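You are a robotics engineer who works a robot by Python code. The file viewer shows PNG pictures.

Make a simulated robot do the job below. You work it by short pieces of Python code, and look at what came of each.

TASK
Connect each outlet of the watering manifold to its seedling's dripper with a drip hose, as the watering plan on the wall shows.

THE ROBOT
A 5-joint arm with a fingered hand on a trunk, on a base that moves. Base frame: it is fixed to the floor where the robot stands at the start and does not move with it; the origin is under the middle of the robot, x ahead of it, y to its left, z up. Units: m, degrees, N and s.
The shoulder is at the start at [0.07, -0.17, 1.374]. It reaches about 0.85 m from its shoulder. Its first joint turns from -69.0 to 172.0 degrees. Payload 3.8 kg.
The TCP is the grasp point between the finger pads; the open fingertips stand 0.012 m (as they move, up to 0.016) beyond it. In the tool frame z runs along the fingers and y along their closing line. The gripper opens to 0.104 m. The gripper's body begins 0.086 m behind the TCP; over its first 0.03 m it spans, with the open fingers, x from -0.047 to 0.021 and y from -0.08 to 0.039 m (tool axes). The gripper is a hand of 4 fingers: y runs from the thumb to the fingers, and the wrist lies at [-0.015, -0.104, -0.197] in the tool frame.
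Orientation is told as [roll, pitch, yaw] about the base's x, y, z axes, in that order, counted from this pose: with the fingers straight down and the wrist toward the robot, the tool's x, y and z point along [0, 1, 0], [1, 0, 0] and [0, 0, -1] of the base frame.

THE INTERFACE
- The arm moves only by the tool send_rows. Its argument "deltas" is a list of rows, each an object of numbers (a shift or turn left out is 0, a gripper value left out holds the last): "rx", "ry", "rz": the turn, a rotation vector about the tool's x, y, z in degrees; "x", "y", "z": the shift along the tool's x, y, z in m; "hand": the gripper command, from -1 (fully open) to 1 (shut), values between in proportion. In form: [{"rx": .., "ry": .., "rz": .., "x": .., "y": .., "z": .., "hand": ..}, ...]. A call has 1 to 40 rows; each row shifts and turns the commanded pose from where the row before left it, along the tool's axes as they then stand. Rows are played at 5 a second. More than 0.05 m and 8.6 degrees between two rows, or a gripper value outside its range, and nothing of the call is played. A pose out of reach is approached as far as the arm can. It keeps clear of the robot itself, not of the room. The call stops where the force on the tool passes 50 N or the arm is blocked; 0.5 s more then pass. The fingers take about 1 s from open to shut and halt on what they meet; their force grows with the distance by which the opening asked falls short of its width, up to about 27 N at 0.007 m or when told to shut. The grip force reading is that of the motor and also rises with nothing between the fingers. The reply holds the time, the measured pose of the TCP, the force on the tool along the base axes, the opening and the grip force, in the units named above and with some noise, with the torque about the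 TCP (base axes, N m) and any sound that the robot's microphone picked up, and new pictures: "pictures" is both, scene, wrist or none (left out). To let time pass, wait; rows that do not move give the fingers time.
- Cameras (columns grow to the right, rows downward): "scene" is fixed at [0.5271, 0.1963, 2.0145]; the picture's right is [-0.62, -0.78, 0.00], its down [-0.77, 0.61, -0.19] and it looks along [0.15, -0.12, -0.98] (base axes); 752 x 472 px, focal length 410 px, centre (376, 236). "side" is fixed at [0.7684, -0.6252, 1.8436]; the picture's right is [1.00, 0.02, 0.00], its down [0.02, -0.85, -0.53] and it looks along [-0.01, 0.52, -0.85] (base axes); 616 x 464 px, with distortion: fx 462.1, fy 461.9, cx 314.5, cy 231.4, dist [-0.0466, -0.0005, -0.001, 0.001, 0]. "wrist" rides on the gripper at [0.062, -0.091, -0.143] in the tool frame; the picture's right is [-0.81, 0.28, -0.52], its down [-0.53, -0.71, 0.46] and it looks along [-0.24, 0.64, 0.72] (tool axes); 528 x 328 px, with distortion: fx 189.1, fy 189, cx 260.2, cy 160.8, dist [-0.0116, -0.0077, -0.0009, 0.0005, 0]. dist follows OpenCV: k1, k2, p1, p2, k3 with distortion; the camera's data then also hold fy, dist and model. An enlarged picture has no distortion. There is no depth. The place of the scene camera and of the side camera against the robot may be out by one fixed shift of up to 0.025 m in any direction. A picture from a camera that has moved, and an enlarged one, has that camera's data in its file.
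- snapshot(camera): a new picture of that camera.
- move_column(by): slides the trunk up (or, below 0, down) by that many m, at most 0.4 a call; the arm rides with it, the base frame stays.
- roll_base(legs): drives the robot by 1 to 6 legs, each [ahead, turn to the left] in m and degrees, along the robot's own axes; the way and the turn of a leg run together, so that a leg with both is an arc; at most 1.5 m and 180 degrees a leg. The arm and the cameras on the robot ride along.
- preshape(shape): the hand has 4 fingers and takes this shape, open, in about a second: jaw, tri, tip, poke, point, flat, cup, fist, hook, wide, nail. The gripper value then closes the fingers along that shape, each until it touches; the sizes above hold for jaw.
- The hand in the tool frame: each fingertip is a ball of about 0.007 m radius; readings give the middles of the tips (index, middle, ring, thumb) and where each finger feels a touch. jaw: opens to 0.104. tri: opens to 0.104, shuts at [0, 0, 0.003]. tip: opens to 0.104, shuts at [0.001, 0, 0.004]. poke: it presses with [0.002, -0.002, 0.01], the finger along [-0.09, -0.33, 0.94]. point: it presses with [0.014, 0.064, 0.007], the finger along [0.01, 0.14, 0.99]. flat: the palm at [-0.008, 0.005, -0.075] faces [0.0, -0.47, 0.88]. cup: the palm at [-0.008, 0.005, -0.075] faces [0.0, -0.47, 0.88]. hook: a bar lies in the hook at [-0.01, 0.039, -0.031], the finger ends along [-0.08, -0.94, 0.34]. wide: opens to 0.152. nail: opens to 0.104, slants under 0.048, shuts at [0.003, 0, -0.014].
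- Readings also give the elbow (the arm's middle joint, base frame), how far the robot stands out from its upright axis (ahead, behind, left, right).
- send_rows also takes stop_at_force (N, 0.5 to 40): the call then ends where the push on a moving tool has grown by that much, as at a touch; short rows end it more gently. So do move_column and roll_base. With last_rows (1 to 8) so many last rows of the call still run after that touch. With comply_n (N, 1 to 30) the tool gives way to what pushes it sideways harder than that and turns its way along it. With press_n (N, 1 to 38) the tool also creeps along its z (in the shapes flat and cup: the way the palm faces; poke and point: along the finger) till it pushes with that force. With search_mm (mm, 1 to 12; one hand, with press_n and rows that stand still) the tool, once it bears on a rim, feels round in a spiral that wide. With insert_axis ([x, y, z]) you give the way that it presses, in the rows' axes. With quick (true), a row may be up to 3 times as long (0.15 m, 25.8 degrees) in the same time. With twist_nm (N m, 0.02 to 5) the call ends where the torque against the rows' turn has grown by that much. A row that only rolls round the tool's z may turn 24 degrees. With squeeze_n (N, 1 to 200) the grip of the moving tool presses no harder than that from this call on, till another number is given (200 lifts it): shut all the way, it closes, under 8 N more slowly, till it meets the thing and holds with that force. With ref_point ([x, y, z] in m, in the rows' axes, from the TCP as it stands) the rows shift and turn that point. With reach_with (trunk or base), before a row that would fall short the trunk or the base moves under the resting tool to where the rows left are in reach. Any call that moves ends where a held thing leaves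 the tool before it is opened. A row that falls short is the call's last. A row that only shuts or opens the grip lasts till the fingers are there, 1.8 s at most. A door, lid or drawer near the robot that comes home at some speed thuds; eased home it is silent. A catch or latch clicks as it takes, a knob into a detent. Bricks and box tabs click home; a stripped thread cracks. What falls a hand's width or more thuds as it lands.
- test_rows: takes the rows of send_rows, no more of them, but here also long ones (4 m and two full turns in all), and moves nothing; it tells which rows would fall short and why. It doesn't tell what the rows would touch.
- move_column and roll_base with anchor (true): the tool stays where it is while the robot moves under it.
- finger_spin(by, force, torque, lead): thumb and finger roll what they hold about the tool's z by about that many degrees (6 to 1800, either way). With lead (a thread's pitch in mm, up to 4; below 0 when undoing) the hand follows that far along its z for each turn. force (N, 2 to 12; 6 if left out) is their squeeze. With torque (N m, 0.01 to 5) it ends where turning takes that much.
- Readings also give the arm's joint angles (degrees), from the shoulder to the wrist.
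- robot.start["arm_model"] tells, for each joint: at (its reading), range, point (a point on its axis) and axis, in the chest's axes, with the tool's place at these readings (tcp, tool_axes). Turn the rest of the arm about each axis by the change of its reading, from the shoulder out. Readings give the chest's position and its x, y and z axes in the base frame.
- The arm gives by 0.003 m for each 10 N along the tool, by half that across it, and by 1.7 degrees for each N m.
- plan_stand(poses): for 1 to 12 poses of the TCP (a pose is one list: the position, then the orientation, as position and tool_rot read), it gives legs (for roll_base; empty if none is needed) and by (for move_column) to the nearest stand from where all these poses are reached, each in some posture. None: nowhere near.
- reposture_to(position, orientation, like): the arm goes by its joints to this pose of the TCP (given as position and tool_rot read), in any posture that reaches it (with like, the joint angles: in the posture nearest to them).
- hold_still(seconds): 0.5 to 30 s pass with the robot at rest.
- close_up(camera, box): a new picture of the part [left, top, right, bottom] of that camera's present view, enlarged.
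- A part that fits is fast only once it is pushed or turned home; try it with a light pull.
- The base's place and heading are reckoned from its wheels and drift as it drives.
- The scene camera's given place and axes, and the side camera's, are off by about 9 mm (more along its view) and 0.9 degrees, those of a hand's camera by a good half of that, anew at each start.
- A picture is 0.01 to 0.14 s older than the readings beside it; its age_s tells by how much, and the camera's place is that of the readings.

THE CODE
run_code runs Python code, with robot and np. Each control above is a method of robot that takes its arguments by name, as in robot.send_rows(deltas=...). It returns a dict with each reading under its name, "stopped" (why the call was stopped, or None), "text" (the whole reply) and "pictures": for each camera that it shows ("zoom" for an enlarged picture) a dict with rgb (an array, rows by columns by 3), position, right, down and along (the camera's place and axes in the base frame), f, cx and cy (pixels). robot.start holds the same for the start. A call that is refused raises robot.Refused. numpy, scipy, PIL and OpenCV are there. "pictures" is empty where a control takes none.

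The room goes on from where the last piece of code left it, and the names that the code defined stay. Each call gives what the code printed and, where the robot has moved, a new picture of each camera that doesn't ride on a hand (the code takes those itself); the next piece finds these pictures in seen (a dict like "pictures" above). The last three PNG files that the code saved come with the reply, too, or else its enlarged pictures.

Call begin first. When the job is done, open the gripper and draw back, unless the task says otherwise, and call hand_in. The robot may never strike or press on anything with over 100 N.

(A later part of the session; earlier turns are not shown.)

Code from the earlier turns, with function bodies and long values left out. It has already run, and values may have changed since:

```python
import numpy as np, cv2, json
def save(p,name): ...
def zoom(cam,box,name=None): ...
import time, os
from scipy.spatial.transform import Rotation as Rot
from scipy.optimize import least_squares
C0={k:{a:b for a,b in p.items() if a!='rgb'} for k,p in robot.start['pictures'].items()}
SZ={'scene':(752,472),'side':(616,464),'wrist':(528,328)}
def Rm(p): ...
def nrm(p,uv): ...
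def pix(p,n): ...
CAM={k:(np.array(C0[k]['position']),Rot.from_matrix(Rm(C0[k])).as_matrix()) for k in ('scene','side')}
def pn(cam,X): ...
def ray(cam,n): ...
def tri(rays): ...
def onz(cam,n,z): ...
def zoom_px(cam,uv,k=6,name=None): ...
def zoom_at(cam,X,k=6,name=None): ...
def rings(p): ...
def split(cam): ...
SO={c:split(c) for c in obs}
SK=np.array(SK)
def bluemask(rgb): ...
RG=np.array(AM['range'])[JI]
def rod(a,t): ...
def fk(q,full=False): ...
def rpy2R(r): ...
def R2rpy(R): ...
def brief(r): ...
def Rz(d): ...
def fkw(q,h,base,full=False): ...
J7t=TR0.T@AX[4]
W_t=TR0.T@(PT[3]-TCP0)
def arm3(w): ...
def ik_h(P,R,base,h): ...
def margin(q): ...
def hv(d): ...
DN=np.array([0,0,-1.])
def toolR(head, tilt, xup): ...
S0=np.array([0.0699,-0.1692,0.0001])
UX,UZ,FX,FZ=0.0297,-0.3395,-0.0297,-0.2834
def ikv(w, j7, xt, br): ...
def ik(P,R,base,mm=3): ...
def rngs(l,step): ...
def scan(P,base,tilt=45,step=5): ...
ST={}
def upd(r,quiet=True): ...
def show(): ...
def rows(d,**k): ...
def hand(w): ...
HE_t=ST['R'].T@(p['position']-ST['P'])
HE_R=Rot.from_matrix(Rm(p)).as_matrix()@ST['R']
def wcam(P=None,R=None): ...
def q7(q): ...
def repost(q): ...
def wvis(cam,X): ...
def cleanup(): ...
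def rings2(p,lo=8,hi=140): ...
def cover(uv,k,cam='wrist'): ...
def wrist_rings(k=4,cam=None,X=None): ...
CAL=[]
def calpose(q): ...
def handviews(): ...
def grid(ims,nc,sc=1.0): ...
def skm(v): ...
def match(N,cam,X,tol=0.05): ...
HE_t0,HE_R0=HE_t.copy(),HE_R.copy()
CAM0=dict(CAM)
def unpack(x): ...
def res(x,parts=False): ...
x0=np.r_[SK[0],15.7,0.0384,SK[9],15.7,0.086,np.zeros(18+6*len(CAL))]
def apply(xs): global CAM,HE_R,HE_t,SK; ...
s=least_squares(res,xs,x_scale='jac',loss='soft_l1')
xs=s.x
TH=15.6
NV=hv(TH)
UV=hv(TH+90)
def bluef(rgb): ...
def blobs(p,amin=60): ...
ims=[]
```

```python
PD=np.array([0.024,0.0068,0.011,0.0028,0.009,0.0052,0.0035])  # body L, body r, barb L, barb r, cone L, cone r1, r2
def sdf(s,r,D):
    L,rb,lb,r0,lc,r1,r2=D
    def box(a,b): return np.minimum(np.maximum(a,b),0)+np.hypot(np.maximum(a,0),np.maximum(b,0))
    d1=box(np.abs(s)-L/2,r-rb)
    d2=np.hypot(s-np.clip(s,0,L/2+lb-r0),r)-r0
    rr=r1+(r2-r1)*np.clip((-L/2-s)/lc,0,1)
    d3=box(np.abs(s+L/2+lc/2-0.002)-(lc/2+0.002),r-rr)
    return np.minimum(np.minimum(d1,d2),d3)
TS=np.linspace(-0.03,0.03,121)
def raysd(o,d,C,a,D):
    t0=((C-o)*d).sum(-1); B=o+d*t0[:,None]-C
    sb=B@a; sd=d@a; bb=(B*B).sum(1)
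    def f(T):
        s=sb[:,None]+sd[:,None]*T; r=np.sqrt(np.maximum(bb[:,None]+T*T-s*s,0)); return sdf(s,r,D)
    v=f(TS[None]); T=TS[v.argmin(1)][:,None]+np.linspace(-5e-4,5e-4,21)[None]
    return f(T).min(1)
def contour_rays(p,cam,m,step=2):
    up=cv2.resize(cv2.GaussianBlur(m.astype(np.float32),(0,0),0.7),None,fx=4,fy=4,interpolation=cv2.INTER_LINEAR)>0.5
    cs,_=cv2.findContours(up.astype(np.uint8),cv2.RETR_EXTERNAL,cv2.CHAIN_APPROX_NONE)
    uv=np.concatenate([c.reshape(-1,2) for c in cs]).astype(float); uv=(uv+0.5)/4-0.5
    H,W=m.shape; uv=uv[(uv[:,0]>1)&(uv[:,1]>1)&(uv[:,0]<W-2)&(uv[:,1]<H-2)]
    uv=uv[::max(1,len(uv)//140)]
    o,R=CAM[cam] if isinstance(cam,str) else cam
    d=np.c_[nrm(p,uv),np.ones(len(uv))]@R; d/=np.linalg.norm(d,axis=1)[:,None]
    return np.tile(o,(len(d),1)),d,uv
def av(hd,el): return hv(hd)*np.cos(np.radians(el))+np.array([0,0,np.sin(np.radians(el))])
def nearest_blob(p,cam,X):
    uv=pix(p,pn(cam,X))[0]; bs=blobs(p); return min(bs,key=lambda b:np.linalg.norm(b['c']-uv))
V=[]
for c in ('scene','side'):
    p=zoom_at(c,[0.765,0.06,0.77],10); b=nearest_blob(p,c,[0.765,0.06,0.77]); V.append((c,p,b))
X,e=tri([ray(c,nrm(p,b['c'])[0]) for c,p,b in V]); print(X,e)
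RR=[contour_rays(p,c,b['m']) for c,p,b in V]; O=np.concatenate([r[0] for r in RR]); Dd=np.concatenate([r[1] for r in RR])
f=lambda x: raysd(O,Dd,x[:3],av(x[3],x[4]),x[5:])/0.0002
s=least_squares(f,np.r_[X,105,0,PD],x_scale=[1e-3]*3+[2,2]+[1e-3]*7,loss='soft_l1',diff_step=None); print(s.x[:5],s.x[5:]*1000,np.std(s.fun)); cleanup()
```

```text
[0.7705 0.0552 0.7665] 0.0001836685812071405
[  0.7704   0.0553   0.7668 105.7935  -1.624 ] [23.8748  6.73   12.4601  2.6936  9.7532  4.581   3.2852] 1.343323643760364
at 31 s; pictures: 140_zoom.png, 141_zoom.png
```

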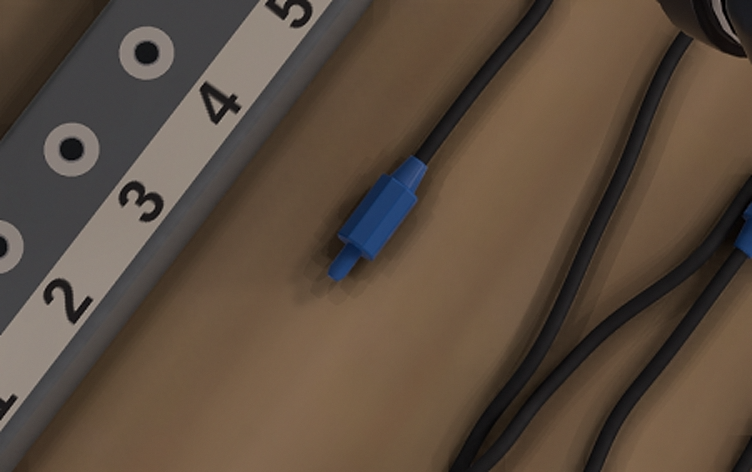

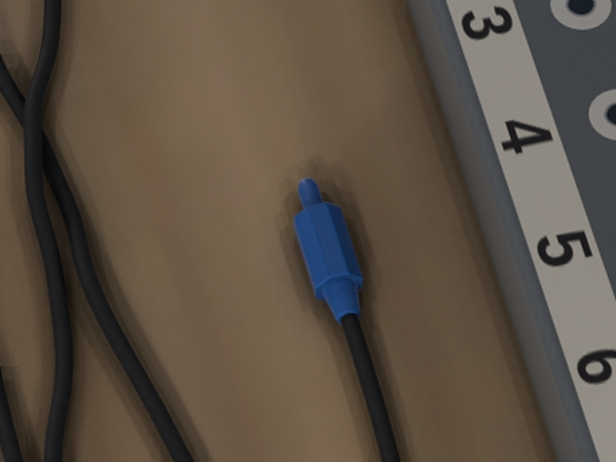

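```python
PD=np.array([0.024,0.00675,0.0122,0.0027,0.0098,0.0046,0.0033]); ZT=0.7602; ZP=0.7667
def line(im,p,cam,A,B,col,t=1):
    u=pix(p,pn(cam,[A,B])); cv2.line(im,tuple(np.round(u[0]*16).astype(int)),tuple(np.round(u[1]*16).astype(int)),col,t,cv2.LINE_AA,4)
ims=[]
for k in range(1,11):
    c=CAL[k]; print(k,[ (cam,np.round(c['R'].T@ray(cam,pn(cam,c['P'])[0])[1],2)) for cam in CAM])
def ov(k,cam,plane,val):
    c=CAL[k]; p=c['hv'][cam]; im=np.clip(p['rgb']*1.6,0,255).astype(np.uint8); T=lambda x,y,z:c['P']+c['R']@np.array([x,y,z])
    for a in np.arange(-0.06,0.061,0.02):
        col=(255,0,0) if abs(a)<1e-6 else (255,255,0)
        line(im,p,cam,*((T(a,val,-0.1),T(a,val,0.02)) if plane=='y' else (T(val,a,-0.1),T(val,a,0.02))),col)
    for z in np.arange(-0.1,0.021,0.02):
        col=(255,0,0) if abs(z)<1e-6 else (255,255,0)
        line(im,p,cam,*((T(-0.06,val,z),T(0.06,val,z)) if plane=='y' else (T(val,-0.06,z),T(val,0.06,z))),col)
    return im
save(grid([ov(3,'scene','y',0.015),ov(2,'scene','y',0.015),ov(8,'side','x',-0.025),ov(9,'scene','x',-0.025)],2),'a.png')
```

```text
1 [('scene', array([-0.44,  0.64,  0.63])), ('side', array([-0.23, -0.06,  0.97]))]
2 [('scene', array([-0.16,  0.87,  0.47])), ('side', array([-0.55,  0.25,  0.79]))]
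3 [('scene', array([0.04, 0.91, 0.41])), ('side', array([-0.58,  0.45,  0.68]))]
4 [('scene', array([0.22, 0.82, 0.52])), ('side', array([-0.55,  0.54,  0.64]))]
5 [('scene', array([-0.78,  0.37,  0.5 ])), ('side', array([-0.55, -0.37,  0.74]))]
6 [('scene', array([-0.27, -0.22,  0.94])), ('side', array([ 0.58, -0.2 ,  0.79]))]
7 [('scene', array([-0.1 , -0.57,  0.81])), ('side', array([ 0.68, -0.47,  0.57]))]
8 [('scene', array([ 0.32, -0.34,  0.89])), ('side', array([0.92, 0.  , 0.4 ]))]
9 [('scene', array([0.76, 0.35, 0.55])), ('side', array([0.45, 0.89, 0.02]))]
10 [('scene', array([0.73, 0.34, 0.59])), ('side', array([0.39, 0.92, 0.05]))]
at 31 s; pictures: a.png
```

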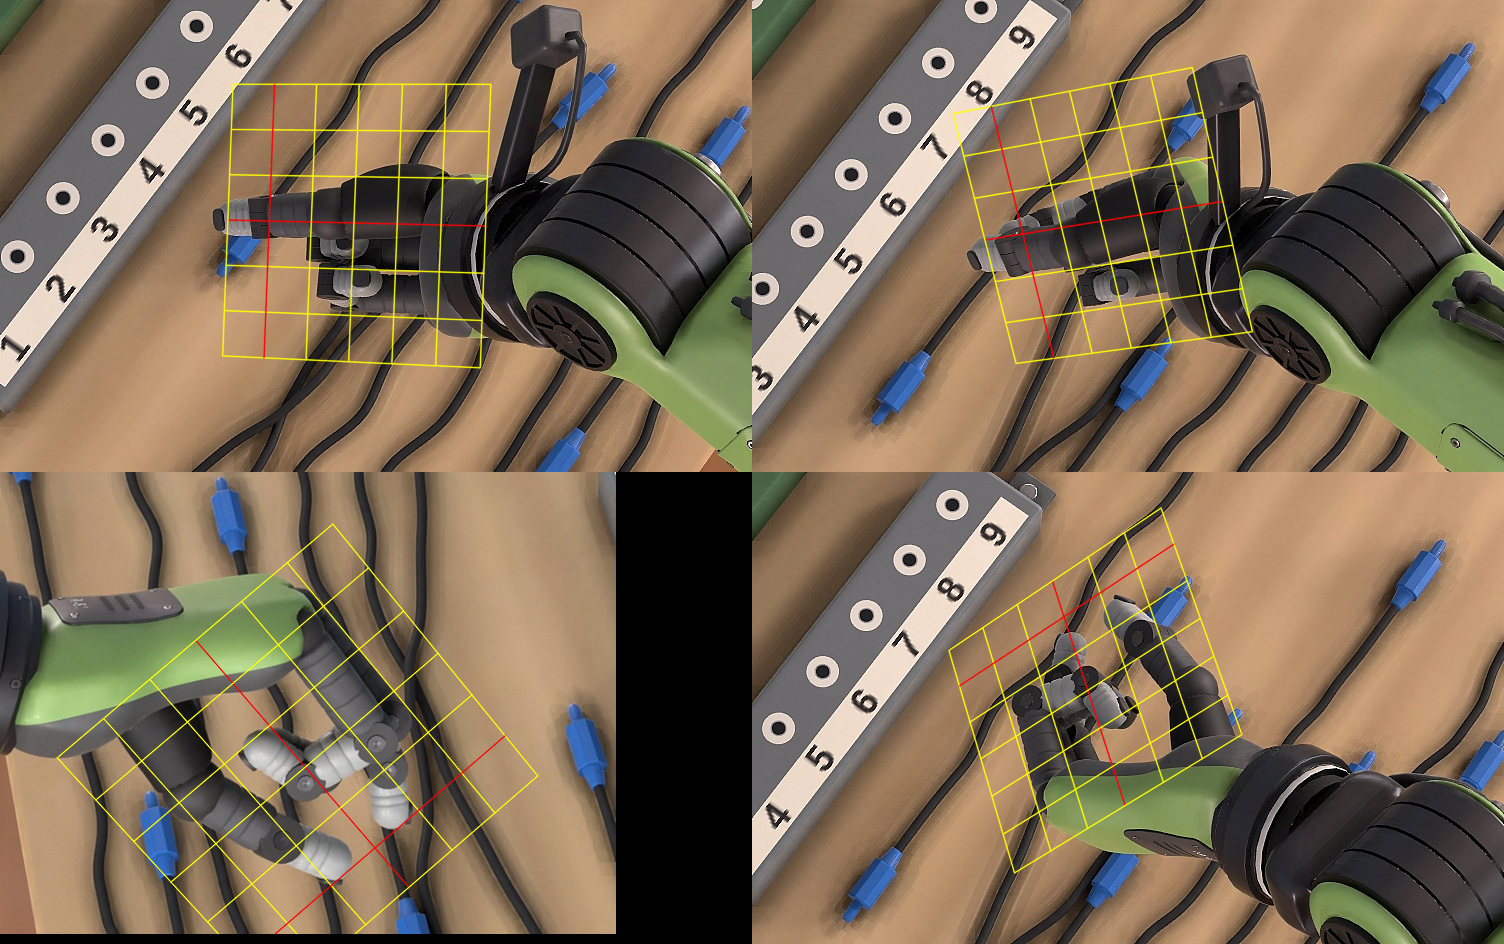

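```python
repost(np.array([0,10,120,-60,0.])); show()
def nu(X): X=np.array(X); return np.array([X@NV,X@UV,X[...,2]]).T
def W(n,u,z): return n*NV+u*UV+np.array([0,0,z])
for nm,uv,z in [('front L',(332,413),ZT),('front R',(523,140),ZT),('back L',(180,292),ZT),('side tbl',(545,130),0.76),('side tbl',(752,287),0.76),('sofa',(155,428),0.55),('sofa',(210,470),0.55)]:
    print(nm,nu(onz('scene',nrm(C0['scene'],uv)[0],z)))
for nm,uv,z in [('sofa',(153,145),0.1),('sofa',(115,45),0.6),('sofa',(320,25),0.6),('front L',(202,123),ZT),('chair',(76,75),0)]:
    print(nm,nu(onz('side',nrm(C0['side'],uv)[0],z)))
def T2(us,uv): 
    X,e=tri([ray('scene',nrm(C0['scene'],us)[0]),ray('side',nrm(C0['side'],uv)[0])]); return nu(X),round(e,4)
print('sofa corner',T2((155,428),(320,25)))
print('board L top',T2((223,269),(357.5,104.8)),'poster',T2((224,194),(420,140)),T2((170,151),(445,25)),T2((316,83),(485,247)))
print(nu(SK))
def ortho(cam='scene',z=0.765,n0=0.45,n1=1.12,u0=0.42,u1=-0.75,res=0.0008,k=2.6):
    ns=np.arange(n1,n0,-res); us=np.arange(u0,u1,-res); U,N=np.meshgrid(us,ns)
    X=N[...,None]*NV+U[...,None]*UV+np.array([0,0,z]); nn=pn(cam,X.reshape(-1,3)); uv=nn*C0[cam]['f']+[C0[cam]['cx'],C0[cam]['cy']]
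    out=np.zeros((len(nn),3),np.uint8); Wd,H=SZ[cam]; w,h=Wd/k*0.9,H/k*0.9
    lo=np.maximum(uv.min(0),0); hi=np.minimum(uv.max(0),[Wd,H]); nx=int(np.ceil((hi[0]-lo[0])/w)); ny=int(np.ceil((hi[1]-lo[1])/h))
    ix=np.floor((uv[:,0]-lo[0])/((hi[0]-lo[0])/nx+1e-6)).astype(int); iy=np.floor((uv[:,1]-lo[1])/((hi[1]-lo[1])/ny+1e-6)).astype(int)
    for i in range(nx):
        for j in range(ny):
            sel=(ix==i)&(iy==j)
            if sel.sum()<0.01*len(nn): continue
            p=zoom_px(cam,(uv[sel].min(0)+uv[sel].max(0))/2,k); m=pix(p,nn).astype(np.float32).reshape(*U.shape,2)
            im=cv2.remap(p['rgb'],m[...,0],m[...,1],cv2.INTER_LINEAR); out[sel]=im.reshape(-1,3)[sel]
    im=np.clip(out.reshape(*U.shape,3)*1.35,0,255).astype(np.uint8)
    for u in np.arange(np.ceil(u1*10)/10,u0,0.1):
        x=int((u0-u)/res); cv2.line(im,(x,im.shape[0]-10),(x,im.shape[0]),(255,255,0),1); cv2.putText(im,f"{u:.1f}",(x-14,im.shape[0]-14),0,0.45,(255,255,0),1)
    for n in np.arange(np.ceil(n0*10)/10,n1,0.1):
        y=int((n1-n)/res); cv2.line(im,(0,y),(10,y),(255,255,0),1); cv2.putText(im,f"{n:.1f}",(12,y+5),0,0.45,(255,255,0),1)
    return im
save(ortho(),'a.png'); cleanup()
```

```text
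t 35.0 P [ 0.5346 -0.2169  1.0141] rot [-10.8, -22.6, 4.2] q [  0.1   9.8 120.  -60.1  -0.2] h 1.3748 base [-0.002   0.0016  0.    ] F [ 0.2 -0.2  0.2] w 0.0158 g 0.0 stop None {}
front L [0.4946 0.335  0.7602]
front R [ 0.4987 -0.7127  0.7602]
back L [1.0771 0.3318 0.7602]
side tbl [ 0.4584 -0.7873  0.76  ]
side tbl [-0.3372 -0.7232  0.76  ]
sofa [0.9301 0.7636 0.55  ]
sofa [0.6992 0.7541 0.55  ]
sofa [0.1894 0.9558 0.1   ]
sofa [0.1744 1.087  0.6   ]
sofa [1.0713 0.9959 0.6   ]
front L [0.4996 0.3461 0.7602]
chair [-0.2606  1.7633  0.    ]
sofa corner (array([0.9093, 0.6101, 0.8625]), np.float64(0.056))
board L top (array([0.9749, 0.1887, 0.8712]), np.float64(0.003)) poster (array([1.1165, 0.0196, 0.8589]), np.float64(0.0068)) (array([1.0972, 0.0262, 1.2241]), np.float64(0.0001)) (array([ 1.09  , -0.394 ,  0.9384]), np.float64(0.0))
[[ 0.8408 -0.0341  0.7959]
 [ 0.8408 -0.0721  0.7959]
 [ 0.8408 -0.1101  0.7959]
 [ 0.8408 -0.1482  0.7959]
 [ 0.8408 -0.1862  0.7959]
 [ 0.8409 -0.2243  0.7959]
 [ 0.8409 -0.2623  0.7959]
 [ 0.8409 -0.3004  0.7959]
 [ 0.8409 -0.3384  0.7959]
 [ 0.9438  0.1542  0.7959]
 [ 0.9439  0.0691  0.7959]
 [ 0.9439 -0.016   0.7959]
 [ 0.9439 -0.1011  0.7959]
 [ 0.9439 -0.1862  0.7959]
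 [ 0.9439 -0.2713  0.7959]
 [ 0.944  -0.3564  0.7959]
 [ 0.944  -0.4415  0.7959]
 [ 0.944  -0.5266  0.7959]]
at 35 s; pictures: scene, side, a.png
```

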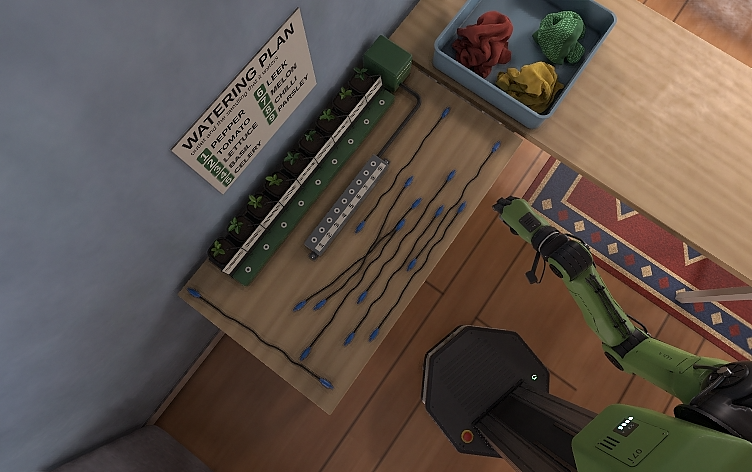

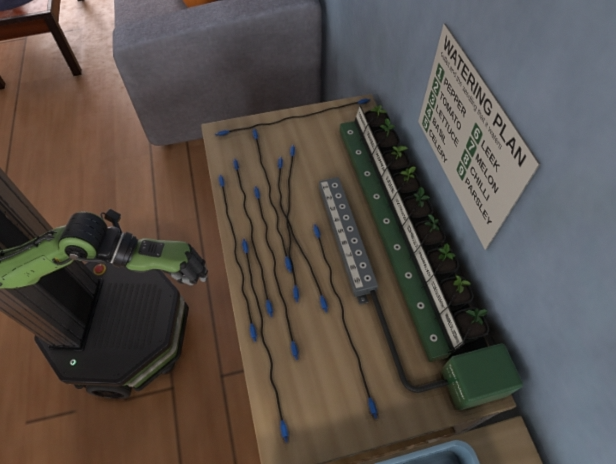

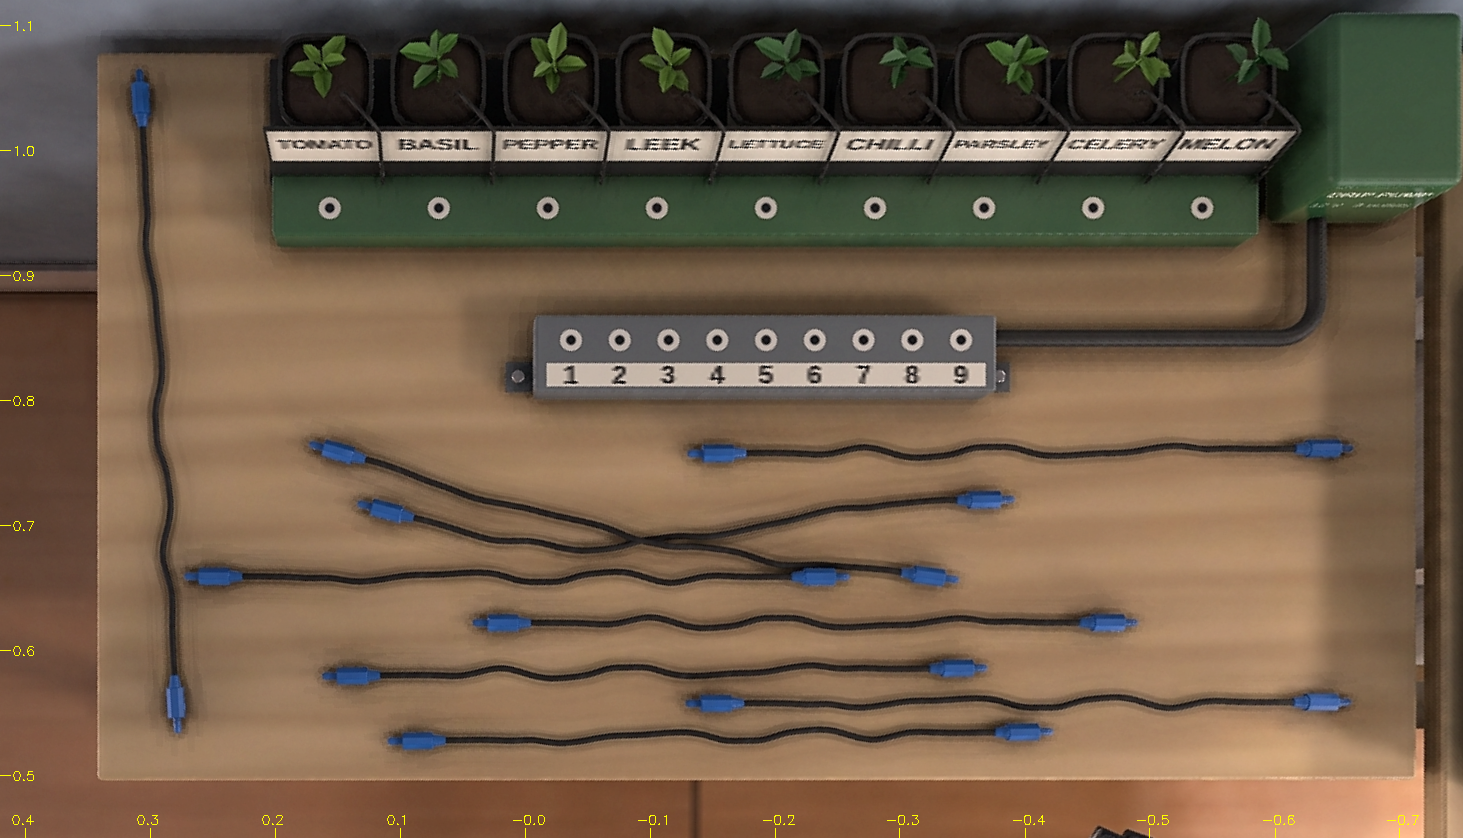

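```python
HSP=np.array([[0.003,0.024,-0.014,.009],[0.005,0.03,-0.037,.01],[0.007,0.031,-0.06,.011],[0.008,0.03,-0.085,.013],
[-0.012,0.028,-0.03,.009],[-0.011,-0.002,-0.028,.008],[-0.03,0.028,-0.034,.009],[-0.028,0.012,-0.035,.008],[-0.027,-0.004,-0.036,.008],[-0.032,0.027,-0.06,.01],[-0.034,0.025,-0.085,.013],
[0.002,-0.026,-0.018,.01],[0.003,-0.031,-0.034,.011],[0.004,-0.035,-0.05,.014],[0.005,-0.04,-0.08,.018],
[-0.014,0.0,-0.105,.032],[-0.014,-0.035,-0.125,.033],[-0.015,-0.07,-0.152,.04],[-0.015,-0.104,-0.197,.045],
[0.063,-0.096,-0.152,.018],[0.035,-0.088,-0.15,.012]])
BOX=np.array([[.497,1.08,-.713,.34,0,.76],[-.5,1.08,-1.5,-.72,0,.77],[.42,.92,-1.25,-.78,0,.89],[.795,.862,-.365,-.005,0,.796],[.918,.97,-.575,.197,0,.796],
[.968,1.09,-.575,.197,0,.873],[1.0,1.09,-.575,.197,0,.96],[.935,1.08,-.71,-.585,0,.9],[1.088,1.5,-2,2,0,3]])
PLUGGED=set()
def boxes():
    b=[BOX]
    for i in PLUGGED:
        n,u,_=nu(SK[i]); b.append([[n-.006,n+.006,u-.006,u+.006,0,.83]])
    return np.concatenate(b)
def clear(P,R,pts=None,detail=False):
    C=P+HSP[:,:3]@R.T; r=HSP[:,3]
    if pts is not None:
        t=np.linspace(0.2,1,5)[:,None]; C=np.r_[C,pts[3]+(pts[2]-pts[3])*t,(pts[2]+pts[1])[None]/2]; r=np.r_[r,[.06,.065,.07,.075,.09],.09]
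    X=nu(C); B=boxes(); d=np.maximum(B[None,:,0::2]-X[:,None],X[:,None]-B[None,:,1::2])
    D=np.linalg.norm(np.maximum(d,0),axis=2)+np.minimum(d.max(2),0)-r[:,None]
    if detail: return D.min(),np.unravel_index(D.argmin(),D.shape)
    return D.min()
def base_ok(n,u): return (n<0.145)&(n>-0.3)&(u>-0.32)&(u<0.5)
def stands(P,R,N=60000,seed=0):
    rng=np.random.default_rng(seed); q1,q2,q4=np.radians(rng.uniform([-55,-15,25],[110,138,132],(N,3))).T
    w=P+R@W_t; j=R@J7t
    c1,s1,c2,s2=np.cos(q1),np.sin(q1),np.cos(q2),np.sin(q2)
    ex=np.stack([c1,0*c1,s1],1); ey=np.stack([s1*s2,c2,-c1*s2],1); ez=np.stack([-s1*c2,s2,c1*c2],1)
    vx=UX+FX*np.cos(q4)-FZ*np.sin(q4); vz=UZ+FX*np.sin(q4)+FZ*np.cos(q4); wl=S0+ex*vx[:,None]+ez*vz[:,None]
    jh=np.hypot(j[0],j[1]); ja=np.arctan2(j[1],j[0]); eh=np.hypot(ey[:,0],ey[:,1]); ea=np.arctan2(ey[:,1],ey[:,0]); out=[]
    for sg in (1,-1):
        with np.errstate(invalid='ignore'): be=ja-ea+sg*np.arccos(-ey[:,2]*j[2]/(jh*eh))
        be=(be+np.pi)%(2*np.pi)-np.pi; cb,sb=np.cos(be),np.sin(be)
        bx=w[0]-(cb*wl[:,0]-sb*wl[:,1]); by=w[1]-(sb*wl[:,0]+cb*wl[:,1]); h=w[2]-wl[:,2]
        loc=lambda v:np.stack([cb*v[0]+sb*v[1],-sb*v[0]+cb*v[1],0*cb+v[2]],1)
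        jl=loc(j); xl=loc(R[:,0]); a=np.arctan2((ex*jl).sum(1),-(ez*jl).sum(1)); q6=(a-q4+np.pi)%(2*np.pi)-np.pi
        fx=ex*np.cos(a)[:,None]+ez*np.sin(a)[:,None]; q7_=np.arctan2((fx*xl).sum(1),(ey*xl).sum(1))
        Q=np.degrees(np.stack([q1,q2,q4,q6,q7_],1)); mg=np.minimum(Q-RG[:,0],RG[:,1]-Q).min(1)
        with np.errstate(invalid='ignore'):
            ok=base_ok(bx*NV[0]+by*NV[1],bx*UV[0]+by*UV[1])&(h>0.95)&(h<1.45)&(mg>7)&(np.abs(np.degrees(be)-TH-15)<85)&(np.abs(Q[:,3])<95)
        out.append(np.c_[bx,by,np.degrees(be),h,Q][ok])
    return np.concatenate(out)
def insR(a_t,head):
    # tool rotation that puts the plug axis a_t straight down with tool z leaning toward head
    a=a_t/np.linalg.norm(a_t); e=np.array([0,0,1.])-a*a[2]; e/=np.linalg.norm(e)
    return np.array([DN,hv(head),np.cross(DN,hv(head))]).T@np.array([a,e,np.cross(a,e)])
def ins_sols(Xc,a_t,c_t,base,heads,hs,mm=7):
    Rb=Rz(base[2]); E=[];Q=[]
    for hd in heads:
        R=insR(a_t,hd+TH); P=Xc-R@c_t; Rl=Rb.T@R; w=np.tile(Rb.T@(P-[base[0],base[1],0])+Rl@W_t,(len(hs),1)); w[:,2]-=hs
        r=[ikv(w,Rl@J7t,Rl[:,0],b) for b in (0,1)]; E.append([x[0] for x in r]); Q.append([x[1] for x in r])
    E=np.array(E);Q=np.array(Q); out=[]
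    for i,b,k in zip(*np.nonzero(E[:-1]*E[1:]<=0)):
        t=E[i,b,k]/(E[i,b,k]-E[i+1,b,k]+1e-12); q=Q[i,b,k]*(1-t)+Q[i+1,b,k]*t
        if np.abs(Q[i,b,k]-Q[i+1,b,k]).max()<25 and margin(q)>mm and q[2]>20: out.append((heads[i]*(1-t)+heads[i+1]*t,hs[k],q))
    return out
def jac(q,h,base,c_t=np.zeros(3)):
    P,R,pts,axs=fkw(q,h,base,True); X=P+R@c_t
    return X,R,np.cross(axs,X-pts).T,axs.T
def cond(q,h,base):
    X,R,Jp,Jo=jac(q,h,base); return np.linalg.svd(np.r_[Jp/0.3,Jo[:2]],compute_uv=False)[-1]
def pickpose(C,hd,s,phi,zc=0.0075):
    R=toolR(hd,phi,s); X=np.array([C[0],C[1],C[2]+(zc-0.0065)]); return X-R@CT0,R
CT0=np.array([0.0008,-0.0003,0.0028])
def a_nom(s,phi): th=np.radians(90-phi); return np.array([s*np.sin(th),0,np.cos(th)])
def plan(C,hd,s,phi,sock,hr=(-10,10),hpref=0,cur=None,wb=1.0,nmax=700,top=5):
    P,R=pickpose(C,hd,s,phi); S=stands(P,R); cur=cur or wbase()
    if len(S)==0: print('no stand'); return []
    S=S[np.random.default_rng(1).permutation(len(S))[:nmax]]; res=[]; a_t=a_nom(s,phi); heads=np.linspace(hr[0],hr[1],max(3,int((hr[1]-hr[0])/5)+1))
    for c in S:
        base=tuple(c[:3]); h=c[3]; q=c[4:]
        pts=fkw(q,h,base,True)[2]
        if pts[2,2]<0.95: continue
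        cp=cond(q,h,base)
        hs=h+np.linspace(-0.12,0.12,7); hs=hs[(hs>0.95)&(hs<1.43)]
        for hd2,h2,q2 in ins_sols(SK[sock]+[0,0,0.012],a_t,CT0,base,heads,hs):
            ci=cond(q2,h2,base); 
            cost=abs(h2-h)*4+np.abs(q2-q)[:4].sum()/150+abs(hd2-hpref)/25+0.12/ci+0.06/cp+4/min(margin(q),30)+4/min(margin(q2),30)+wb*(np.hypot(c[0]-cur[0],c[1]-cur[1])*1.5+abs(c[2]-cur[2])/150)
            res.append(dict(cost=cost,base=base,h=h,q=q,h2=h2,q2=q2,hd2=hd2,cp=cp,ci=ci))
    res.sort(key=lambda r:r['cost']); out=[]
    for r in res[:200]:
        P1,R1,p1,_=fkw(r['q'],r['h'],r['base'],True); P2,R2,p2,_=fkw(r['q2'],r['h2'],r['base'],True)
        r['c1']=clear(P1,R1,p1); r['c2']=clear(P2,R2,p2)
        if r['c1']>0.002 and r['c2']>0.001: out.append(r)
        if len(out)>=top: break
    for r in out: print(f"cost {r['cost']:.2f} base n,u {nu([*r['base'][:2],0])[:2].round(3)} hd {r['base'][2]-TH:.0f} h {r['h']:.2f} q {r['q'].round()} | H {r['hd2']:.0f} h {r['h2']:.2f} q {r['q2'].round()} cond {r['cp']:.2f} {r['ci']:.2f} clear {r['c1']:.3f} {r['c2']:.3f}")
    if not out: print('none',len(S),len(res),clear(P,R,None,True))
    return out
OD=np.zeros(3)  # world = Rz(OD[2]) @ odo + OD[:2]
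def o2w(X): return np.array(X)@Rz(OD[2]).T+[OD[0],OD[1],0]
def w2o(X): return (np.array(X)-[OD[0],OD[1],0])@Rz(OD[2])
def wbase(): b=o2w([*ST['base'][:2],0]); return (b[0],b[1],ST['base'][2]+OD[2])
t=time.time()
pl=plan(W(.758,-.154,ZP),TH+90,1,36,8,hr=(-20,20)); print(time.time()-t)
plan(W(.762,-.637,ZP),TH-90,-1,53,15,hr=(-20,45),hpref=15);
plan(W(.587,-.345,ZP),TH-90,-1,53,10,hr=(-20,45),hpref=15);
plan(W(.528,.087,ZP),TH+90,1,36,1,hr=(-10,10));
```

```text
none 700 562 (np.float64(-0.0007568401401450309), (np.int64(1), np.int64(3)))
2.9160215854644775
cost 2.17 base n,u [ 0.143 -0.035] hd 16 h 1.14 q [  7.  56.  64. -44.   4.] | H 23 h 1.14 q [ 38.  32.  59. -57.  84.] cond 0.23 0.31 clear 0.007 0.013
cost 2.19 base n,u [ 0.134 -0.026] hd 20 h 1.16 q [  4.  58.  56. -38.   9.] | H 21 h 1.16 q [ 36.  36.  54. -53.  90.] cond 0.17 0.27 clear 0.007 0.014
cost 2.19 base n,u [0.136 0.014] hd 16 h 1.16 q [ 18.  53.  43. -29.  -6.] | H 20 h 1.16 q [ 42.  34.  46. -47.  84.] cond 0.18 0.22 clear 0.007 0.014
cost 2.25 base n,u [ 0.115 -0.023] hd 19 h 1.15 q [ 13.  55.  52. -37.   0.] | H 23 h 1.15 q [ 43.  35.  46. -49.  84.] cond 0.21 0.23 clear 0.007 0.013
cost 2.26 base n,u [ 0.143 -0.035] hd 16 h 1.14 q [  7.  56.  64. -44.   4.] | H 22 h 1.10 q [ 40.  33.  64. -64.  84.] cond 0.23 0.33 clear 0.007 0.014
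cost 3.66 base n,u [0.128 0.445] hd 14 h 1.12 q [-33.  78.  48. -10.  45.] | H 21 h 1.12 q [ 47.  33.  46. -51.  80.] cond 0.10 0.22 clear 0.007 0.014
cost 3.68 base n,u [0.125 0.435] hd 13 h 1.12 q [-33.  78.  52. -13.  45.] | H 22 h 1.12 q [ 48.  31.  45. -50.  78.] cond 0.11 0.22 clear 0.007 0.013
cost 3.71 base n,u [0.128 0.404] hd 8 h 1.22 q [  0.  56.  42. -11.   5.] | H 29 h 1.14 q [ 51.  23.  41. -46.  70.] cond 0.14 0.20 clear 0.007 0.011
cost 3.73 base n,u [0.125 0.435] hd 13 h 1.12 q [-33.  78.  52. -13.  45.] | H 21 h 1.08 q [ 49.  32.  50. -57.  78.] cond 0.11 0.25 clear 0.007 0.014
cost 3.76 base n,u [0.128 0.445] hd 14 h 1.12 q [-33.  78.  48. -10.  45.] | H 19 h 1.08 q [ 49.  34.  51. -58.  80.] cond 0.10 0.25 clear 0.007 0.015
cost 3.07 base n,u [0.129 0.125] hd 39 h 1.36 q [-38.  25.  95.  -7.  76.] | H -5 h 1.24 q [-27.  65.  75.  14.  -1.] cond 0.39 0.17 clear 0.010 0.011
cost 3.14 base n,u [0.138 0.19 ] hd 35 h 1.35 q [-43.  33.  95.  -1.  81.] | H -6 h 1.23 q [-29.  68.  71.  21.   1.] cond 0.38 0.19 clear 0.010 0.011
cost 3.28 base n,u [0.127 0.185] hd 36 h 1.35 q [-43.  33.  95.  -2.  82.] | H -8 h 1.23 q [-28.  68.  71.  18.   2.] cond 0.38 0.17 clear 0.010 0.011
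cost 3.32 base n,u [0.11  0.102] hd 39 h 1.31 q [-39.  29. 106. -18.  80.] | H -2 h 1.19 q [-29.  73.  79.  13.   6.] cond 0.38 0.12 clear 0.010 0.011
cost 3.55 base n,u [0.144 0.06 ] hd 38 h 1.27 q [-40.  22. 119. -29.  72.] | H 3 h 1.19 q [-30.  73.  88.   9.   3.] cond 0.38 0.10 clear 0.010 0.011
at 35 s; pictures: none, as the robot has not moved
```

```python
BOX[3]=[.801,.86,-.365,-.005,0,.796]
def TP(): return o2w(ST['P']),Rz(OD[2])@ST['R']
def wcamw(): return wcam(*TP())
def rowsfrom(poses,**extra):
    out=[]
    for (P0,R0),(P1,R1) in zip(poses[:-1],poses[1:]):
        d=R0.T@(P1-P0); rv=Rot.from_matrix(R0.T@R1).as_rotvec(degrees=True)
        out.append(dict(x=float(d[0]),y=float(d[1]),z=float(d[2]),rx=float(rv[0]),ry=float(rv[1]),rz=float(rv[2]),**extra))
    return out
def jpath(qs,h,dp=0.02,dr=5):
    b=wbase(); out=[np.array(qs[0],float)]
    for qa,qb in zip(qs[:-1],qs[1:]):
        qa=np.array(qa,float);qb=np.array(qb,float); T=[fkw(qa+(qb-qa)*t,h,b) for t in np.linspace(0,1,13)]
        m=max(max(np.linalg.norm(y[0]-x[0])/dp,np.degrees(Rot.from_matrix(x[1].T@y[1]).magnitude())/dr) for x,y in zip(T[:-1],T[1:]))*12
        n=int(np.ceil(max(m,np.abs(qb-qa).max()/6,1))); out+=[qa+(qb-qa)*t for t in np.linspace(0,1,n+1)[1:]]
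    return out
def pathinfo(path,h,b=None):
    b=b or wbase(); F=[fkw(q,h,b,True) for q in path]
    return min(clear(f[0],f[1],f[2]) for f in F),min(f[0][2] for f in F)
def jmove(qs,dp=0.02,dr=5,minclear=0.0,**k):
    path=jpath([ST['q']]+list(qs),ST['h'],dp,dr); c,zm=pathinfo(path,ST['h'])
    assert c>minclear,('clearance',c,zm)
    rw=rowsfrom([fkw(q,ST['h'],wbase()) for q in path])
    for i in range(0,len(rw),39):
        r=rows(rw[i:i+39],**k)
        if r['stopped']: return r
    return r
def column(h,**k):
    while abs(h-ST['h'])>0.0015:
        r=upd(robot.move_column(by=float(np.clip(h-ST['h'],-0.4,0.4)),**k))
        if r['stopped'] or abs(h-ST['h'])<0.01: return r
def wrap(a): return (a+180)%360-180
def drive(tb):
    b=wbase(); d=np.array(tb[:2])-b[:2]; L=float(np.linalg.norm(d)); legs=[]
    if L<0.004: legs=[[0,float(wrap(tb[2]-b[2]))]]
    else:
        a=np.degrees(np.arctan2(d[1],d[0])); o=[]
        for s,aa in ((1,a),(-1,a+180)):
            t1=wrap(aa-b[2]);t2=wrap(tb[2]-aa); o.append((abs(t1)+abs(t2),[[0,float(t1)],[s*L,0],[0,float(t2)]]))
        legs=[l for l in min(o)[1] if abs(l[0])>1e-3 or abs(l[1])>0.2]
    print('legs',np.round(legs,3).tolist())
    return upd(robot.roll_base(legs=legs))
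def solve(X,c_t,R=None,a_t=None,adir=DN,q0=None,h0=None,freeh=0,wr=(1,1,1),bias=True,head=None,wh=0.0):
    # point c_t of the tool to X; either the full rotation R (soft, weights about world axes of frame wr) or axis a_t to adir
    b=wbase(); q0=ST['q'] if q0 is None else np.array(q0,float); h0=ST['h'] if h0 is None else h0
    dP=np.zeros(3); dR=np.eye(3)
    if bias:
        Pm,Rm_=TP(); Pf,Rf=fkw(ST['q'],ST['h'],b); dP=Pm-Pf; dR=Rm_@Rf.T
    def ev(x):
        P,Rt=fkw(x[:5],h0+(x[5]*0.01 if freeh else 0),b); Rt=dR@Rt; return P+dP,Rt
    def f(x):
        P,Rt=ev(x); e=[(P+Rt@c_t-X)/0.0001]
        if R is not None: e.append(wr(np.degrees(Rot.from_matrix(Rt@R.T).as_rotvec())) if callable(wr) else np.degrees(Rot.from_matrix(Rt@R.T).as_rotvec())*wr)
        else:
            e.append(np.degrees(Rt@a_t-adir)*5)
            if head is not None: z=Rt[:,2]; e.append([wh*wrap(np.degrees(np.arctan2(z[1],z[0]))-TH-head)])
        e.append([x[5]*(freeh if freeh else 1)]); e.append((x[:5]-q0)*0.003)
        return np.concatenate(e)
    lo=np.r_[RG[:,0]+1,-60]; hi=np.r_[RG[:,1]-1,(1.48-h0)*100+1e-3]
    s=least_squares(f,np.clip(np.r_[q0,0],lo+1e-6,hi-1e-6),bounds=(lo,hi)); P,Rt=ev(s.x)
    return s.x[:5],h0+(s.x[5]*0.01 if freeh else 0),P,Rt
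def localize(verbose=True,k=4):
    global OD
    free=[i for i in range(18) if i not in PLUGGED]; cam=wcamw(); X=SK[free]
    v,_=wvis(cam,X); v&=np.linalg.norm(X-cam[0],axis=1)<0.6
    if v.sum()==0: print('no rings'); return None
    N,ps=wrist_rings(k,cam,X[v])
    if len(N)==0: print('no rings found'); return None
    G=np.array([onz(cam,n,SK[0,2]) for n in N]); best=None
    for g in G:
        for x in X:
            d=x-g
            if np.linalg.norm(d)<0.05:
                D=np.linalg.norm((G+d)[:,None]-X[None],axis=2); c=np.minimum(D.min(1),0.012).sum()+np.linalg.norm(d)*0.15
                if best is None or c<best[0]: best=(c,D.argmin(1),D.min(1)<0.012)
    if best is None: print('no match'); return None
    _,idx,ok=best; OD0=OD.copy(); co=wcam(); piv=np.array([*ST['base'][:2],0])
    def od(x):
        a=OD0[2]+x[2]; t=Rz(OD0[2])@piv+[OD0[0]+x[0],OD0[1]+x[1],0]-Rz(a)@piv; return np.array([t[0],t[1],a])
    def f(x):
        o=od(x); Xo=(X[idx[ok]]-[o[0],o[1],0])@Rz(o[2])
        c=(co[0]+x[3:6],co[1]@Rot.from_rotvec(x[6:9]).as_matrix())
        return np.r_[(pn(c,Xo)-N[ok]).ravel()/0.0004,x[:2]/0.02,x[2]/1.5,x[3:6]/0.0004,x[6:9]/0.0012]
    s=least_squares(f,np.zeros(9),x_scale=[1e-3,1e-3,0.1]+[1e-4]*6,loss='soft_l1'); OD=od(s.x)
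    if verbose: print('loc',ok.sum(),'of',len(N),'shift',s.x[:3],'rms',np.std(s.fun[:-9]).round(2),'pose fix',s.x[3:6]*1000,np.degrees(s.x[6:]),'OD',OD)
    return s.x
pl=plan(W(.758,-.154,ZP),TH+90,1,36,8,hr=(-20,25),nmax=1500)
```

```text
cost 2.20 base n,u [0.14  0.011] hd 38 h 1.22 q [-40.  71.  83.   7. 122.] | H -1 h 1.22 q [-29.  69.  44.  49.   1.] cond 0.19 0.34 clear 0.004 0.011
cost 2.21 base n,u [ 0.139 -0.043] hd 47 h 1.28 q [-36.  59.  77.   6. 115.] | H 1 h 1.28 q [-27.  60.  34.  53.  -5.] cond 0.24 0.36 clear 0.004 0.011
cost 2.21 base n,u [ 0.114 -0.022] hd 43 h 1.22 q [-39.  71.  81.   5. 124.] | H 0 h 1.22 q [-28.  68.  41.  50.   1.] cond 0.18 0.34 clear 0.004 0.011
cost 2.24 base n,u [ 0.088 -0.05 ] hd 48 h 1.23 q [-38.  68.  76.   6. 125.] | H -1 h 1.23 q [-26.  66.  35.  50.   2.] cond 0.18 0.33 clear 0.004 0.011
cost 2.27 base n,u [ 0.132 -0.023] hd 42 h 1.23 q [-39.  67.  82.   4. 120.] | H 2 h 1.23 q [-29.  66.  41.  51.  -1.] cond 0.19 0.35 clear 0.004 0.012
at 35 s; pictures: none, as the robot has not moved
```

```python
PL=pl[0]; t=time.time()
r=drive(PL['base']); show(); print(r['text'][:300]); print(time.time()-t)
C=W(.758,-.154,ZP); Pg,Rg=pickpose(C,TH+90,1,36)
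q,h,P,R=solve(Pg+[0,0,0.1+ST['h']-PL['h']],np.zeros(3),R=Rg,q0=PL['q']); print(q,P,R2rpy(R),R2rpy(Rg))
q,h,P,R=solve(Pg+[0,0,0.1],np.zeros(3),R=Rg,q0=PL['q'],h0=PL['h']); print(q,P,R2rpy(R))
print(pathinfo(jpath([ST['q'],q],ST['h']),ST['h']))
r=jmove([q],minclear=0.05); show(); print(q, time.time()-t)
column(PL['h']); show()
localize(); save(robot.snapshot(camera='wrist')['pictures']['wrist'],'a.png'); cleanup()
```

```text
legs [[0.0, 19.259], [0.142, 0.0], [0.0, 34.674]]
t 39.2 P [0.6277 0.3474 1.014 ] rot [-10.8, -22.6, 57.8] q [  0.1   9.9 119.9 -60.   -0.1] h 1.375 base [ 0.1363  0.0483 53.6297] F [-0.1  0.5 -0.5] w 0.0158 g 0.1 stop None {}
time: 39.2
position: [0.6277, 0.3474, 1.014]
tool_rot: [-10.8, -22.6, 57.8]
contact_force: [-0.1, 0.5, -0.5]
moment: [0.02, -0.02, 0.02]
width: 0.0158
gripper_force: 0.1
shape: tip
fingertips: [[0.0011, 0.0132, 0.0042], [-0.0091, -0.0028, -0.0471], [-0.0247, -0.0067, -0.0547], [-0.0003, -0.0152, 0.0
4.065605640411377
[-43.4401  85.6326  69.2645  46.0393 136.7098] [0.7724 0.0534 1.0252] [50.6584  9.4237 35.3062] [36.   0.  15.6]
[-43.4401  85.6326  69.2645  46.0393 136.7098] [0.7724 0.0534 0.8694] [50.6584  9.4237 35.3062]
(np.float64(0.14241539662013233), np.float64(0.9294492830348672))
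t 44.9 P [0.7722 0.0543 1.0251] rot [50.7, 9.4, 35.4] q [-43.3  85.6  69.3  46.1 136.6] h 1.375 base [ 0.1365  0.0485 53.6011] F [-0.5 -0.1 -0.6] w 0.0158 g 0.1 stop None {"joints allow a turn about the tool's z of": [0.0, 0.0]}
[-43.4401  85.6326  69.2645  46.0393 136.7098] 8.2359778881073
t 47.2 P [0.7729 0.0532 0.8692] rot [50.7, 9.2, 35.4] q [-43.3  85.5  69.2  46.1 136.5] h 1.2182 base [ 0.136   0.0474 53.6011] F [-0.4 -0.3  0.2] w 0.0158 g 0.1 stop None {}
loc 3 of 3 shift [-0.0021  0.0008  0.6832] rms 0.13 pose fix [-0.0008  0.0003 -0.0765] [ 0.0267 -0.0023 -0.0012] OD [-0.0016 -0.0008  0.6832]
at 47 s; pictures: scene, side, a.png
```

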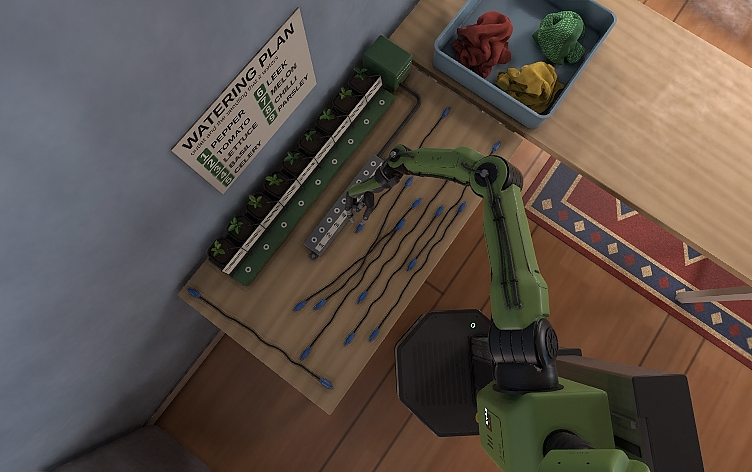

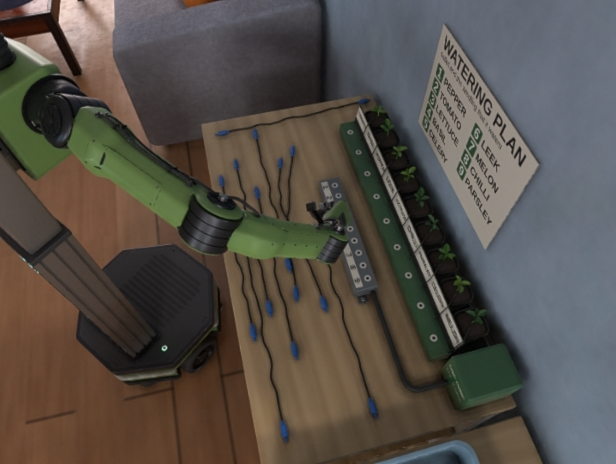

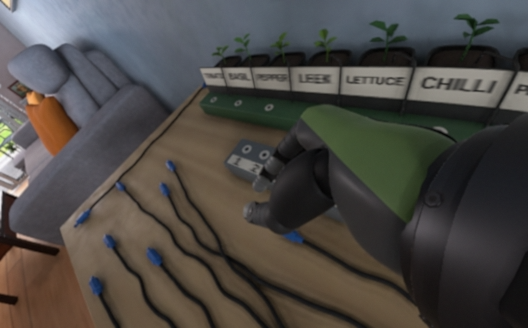

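```python
def goto(X,c_t=np.zeros(3),freeh=0,minclear=-0.002,dp=0.015,dr=4,dry=False,**k):
    q,h,P,R=solve(X,c_t,freeh=freeh,**k)
    if dry: return q,h,P,R
    if h>ST['h']+0.003: column(h)
    elif h>ST['h']-0.003: q,h,P,R=solve(X,c_t,freeh=0,**{**k,'q0':q})
    r=jmove([q],dp,dr,minclear=minclear)
    if r['stopped']: return r
    if h<ST['h']-0.003: r=column(h)
    return r
def fitplug(views,C0_,a0,fixz=None,prior=None,fs=0.0002):
    RR=[contour_rays(p,c,m) for c,p,m in views]; O=np.concatenate([r[0] for r in RR]); Dd=np.concatenate([r[1] for r in RR])
    a0=a0/np.linalg.norm(a0); e1=np.cross(a0,[0,0,1.]) if abs(a0[2])<0.9 else np.cross(a0,[1.,0,0]); e1/=np.linalg.norm(e1); e2=np.cross(e1,a0)
    def un(x): a=a0+e1*x[3]*0.03+e2*x[4]*0.03; return C0_+x[:3]*0.001,a/np.linalg.norm(a)
    def f(x,sc):
        C,a=un(x); d=raysd(O,Dd,C,a,PD)/fs
        e=np.where(d<0,np.sign(d)*sc*np.sqrt(np.log1p((d/sc)**2)),np.sign(d)*2*sc*np.sqrt(np.log1p((d/sc/2)**2)))*0.4
        pr=[x*0.02]
        if fixz is not None: pr.append([(C[2]-fixz)/0.0002,a[2]/0.01])
        if prior is not None: pr.append(prior(C,a))
        return np.concatenate([e]+pr)
    x=np.full(5,1e-2)
    for sc in (10,2,0.8): x=least_squares(f,x+1.0,args=(sc,),max_nfev=25).x-1.0 if False else least_squares(lambda y,sc:f(y-100,sc),x+100,args=(sc,),diff_step=2e-4,max_nfev=25).x-100
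    C,a=un(x); d=raysd(O,Dd,C,a,PD)
    return C,a,float((np.abs(d)<0.0004).mean()),float((d>0.0008).mean())
def drawplug(p,cam,C,a,gain=1.4):
    im=np.clip(p['rgb']*gain,0,255).astype(np.uint8); o=(CAM[cam] if isinstance(cam,str) else cam)[0]
    e=np.cross(a,C-o); e/=np.linalg.norm(e); L,rb,lb,r0,lc,r1,r2=PD
    pr=[(L/2+lb,0),(L/2+lb-r0*.3,r0*.7),(L/2+lb-r0,r0),(L/2,r0),(L/2,rb),(-L/2,rb),(-L/2,r1),(-L/2-lc,r2)]
    pts=[C+a*s+e*r for s,r in pr]+[C+a*s-e*r for s,r in pr[::-1]]
    for A,B in zip(pts[:-1],pts[1:]): line(im,p,cam,A,B,(255,255,0))
    return im
def head(a): return wrap(np.degrees(np.arctan2(a[1],a[0]))-TH)
def elev(a): return np.degrees(np.arcsin(a[2]))
def wzoom(X,k=5):
    cam=wcamw(); return cam,zoom_px('wrist',pix(C0['wrist'],pn(cam,X))[0],k)
def wrist_plug(C,a,k=4,fixz=ZP):
    cam,p=wzoom(C,k); b=nearest_blob(p,cam,C); Cg=onz(cam,nrm(p,b['c'])[0],C[2])
    C2,a2,g,bad=fitplug([(cam,p,b['m'])],Cg,a,fixz=fixz)
    print('wrist plug',nu(C2),'head %.1f el %.1f good %.2f bad %.2f'%(head(a2),elev(a2),g,bad),'moved',(nu(C2)-nu(C))*1000)
    return C2,a2,drawplug(p,cam,C2,a2)
C=np.array([0.7704,0.0553,ZP]); a=hv(105.8)
rows([{'hand':hand(0.024)}])
Pg,Rg=pickpose(C,105.8,1,36)
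print(goto(Pg-Rg[:,2]*0.04-a*0.02+[0,0,0.012],R=Rg,freeh=0.1,dry=True))
goto(Pg-Rg[:,2]*0.04-a*0.02+[0,0,0.012],R=Rg,freeh=0.1); show()
t=time.time(); C2,a2,im=wrist_plug(C,a); save(im,'a.png'); print(time.time()-t)
save(robot.snapshot(camera='wrist')['pictures']['wrist'],'b.png')
```

```text
(array([-40.0988,  68.0646,  74.0941,  15.5537, 118.7604]), np.float64(1.2804538715541702), array([0.7832, 0.0113, 0.8139]), array([[-0.2203,  0.9621, -0.1605],
       [ 0.7784,  0.2726,  0.5655],
       [ 0.5878, -0.0004, -0.809 ]]))
t 51.6 P [0.7838 0.0042 0.8146] rot [36.3, 0.2, 15.2] q [-40.2  68.2  74.   15.8 119.2] h 1.2818 base [ 0.1354  0.0473 53.6011] F [-0.4  0.9 -0.1] w 0.0257 g 0.0 stop None {"joints allow a turn about the tool's z of": [10.0, 0.0]}
wrist plug [ 0.7568 -0.152   0.7667] head 90.4 el -0.1 good 0.97 bad 0.00 moved [-0.0919  1.9049  0.0279]
1.242692470550537
at 52 s; pictures: scene, side, a.png, b.png
```

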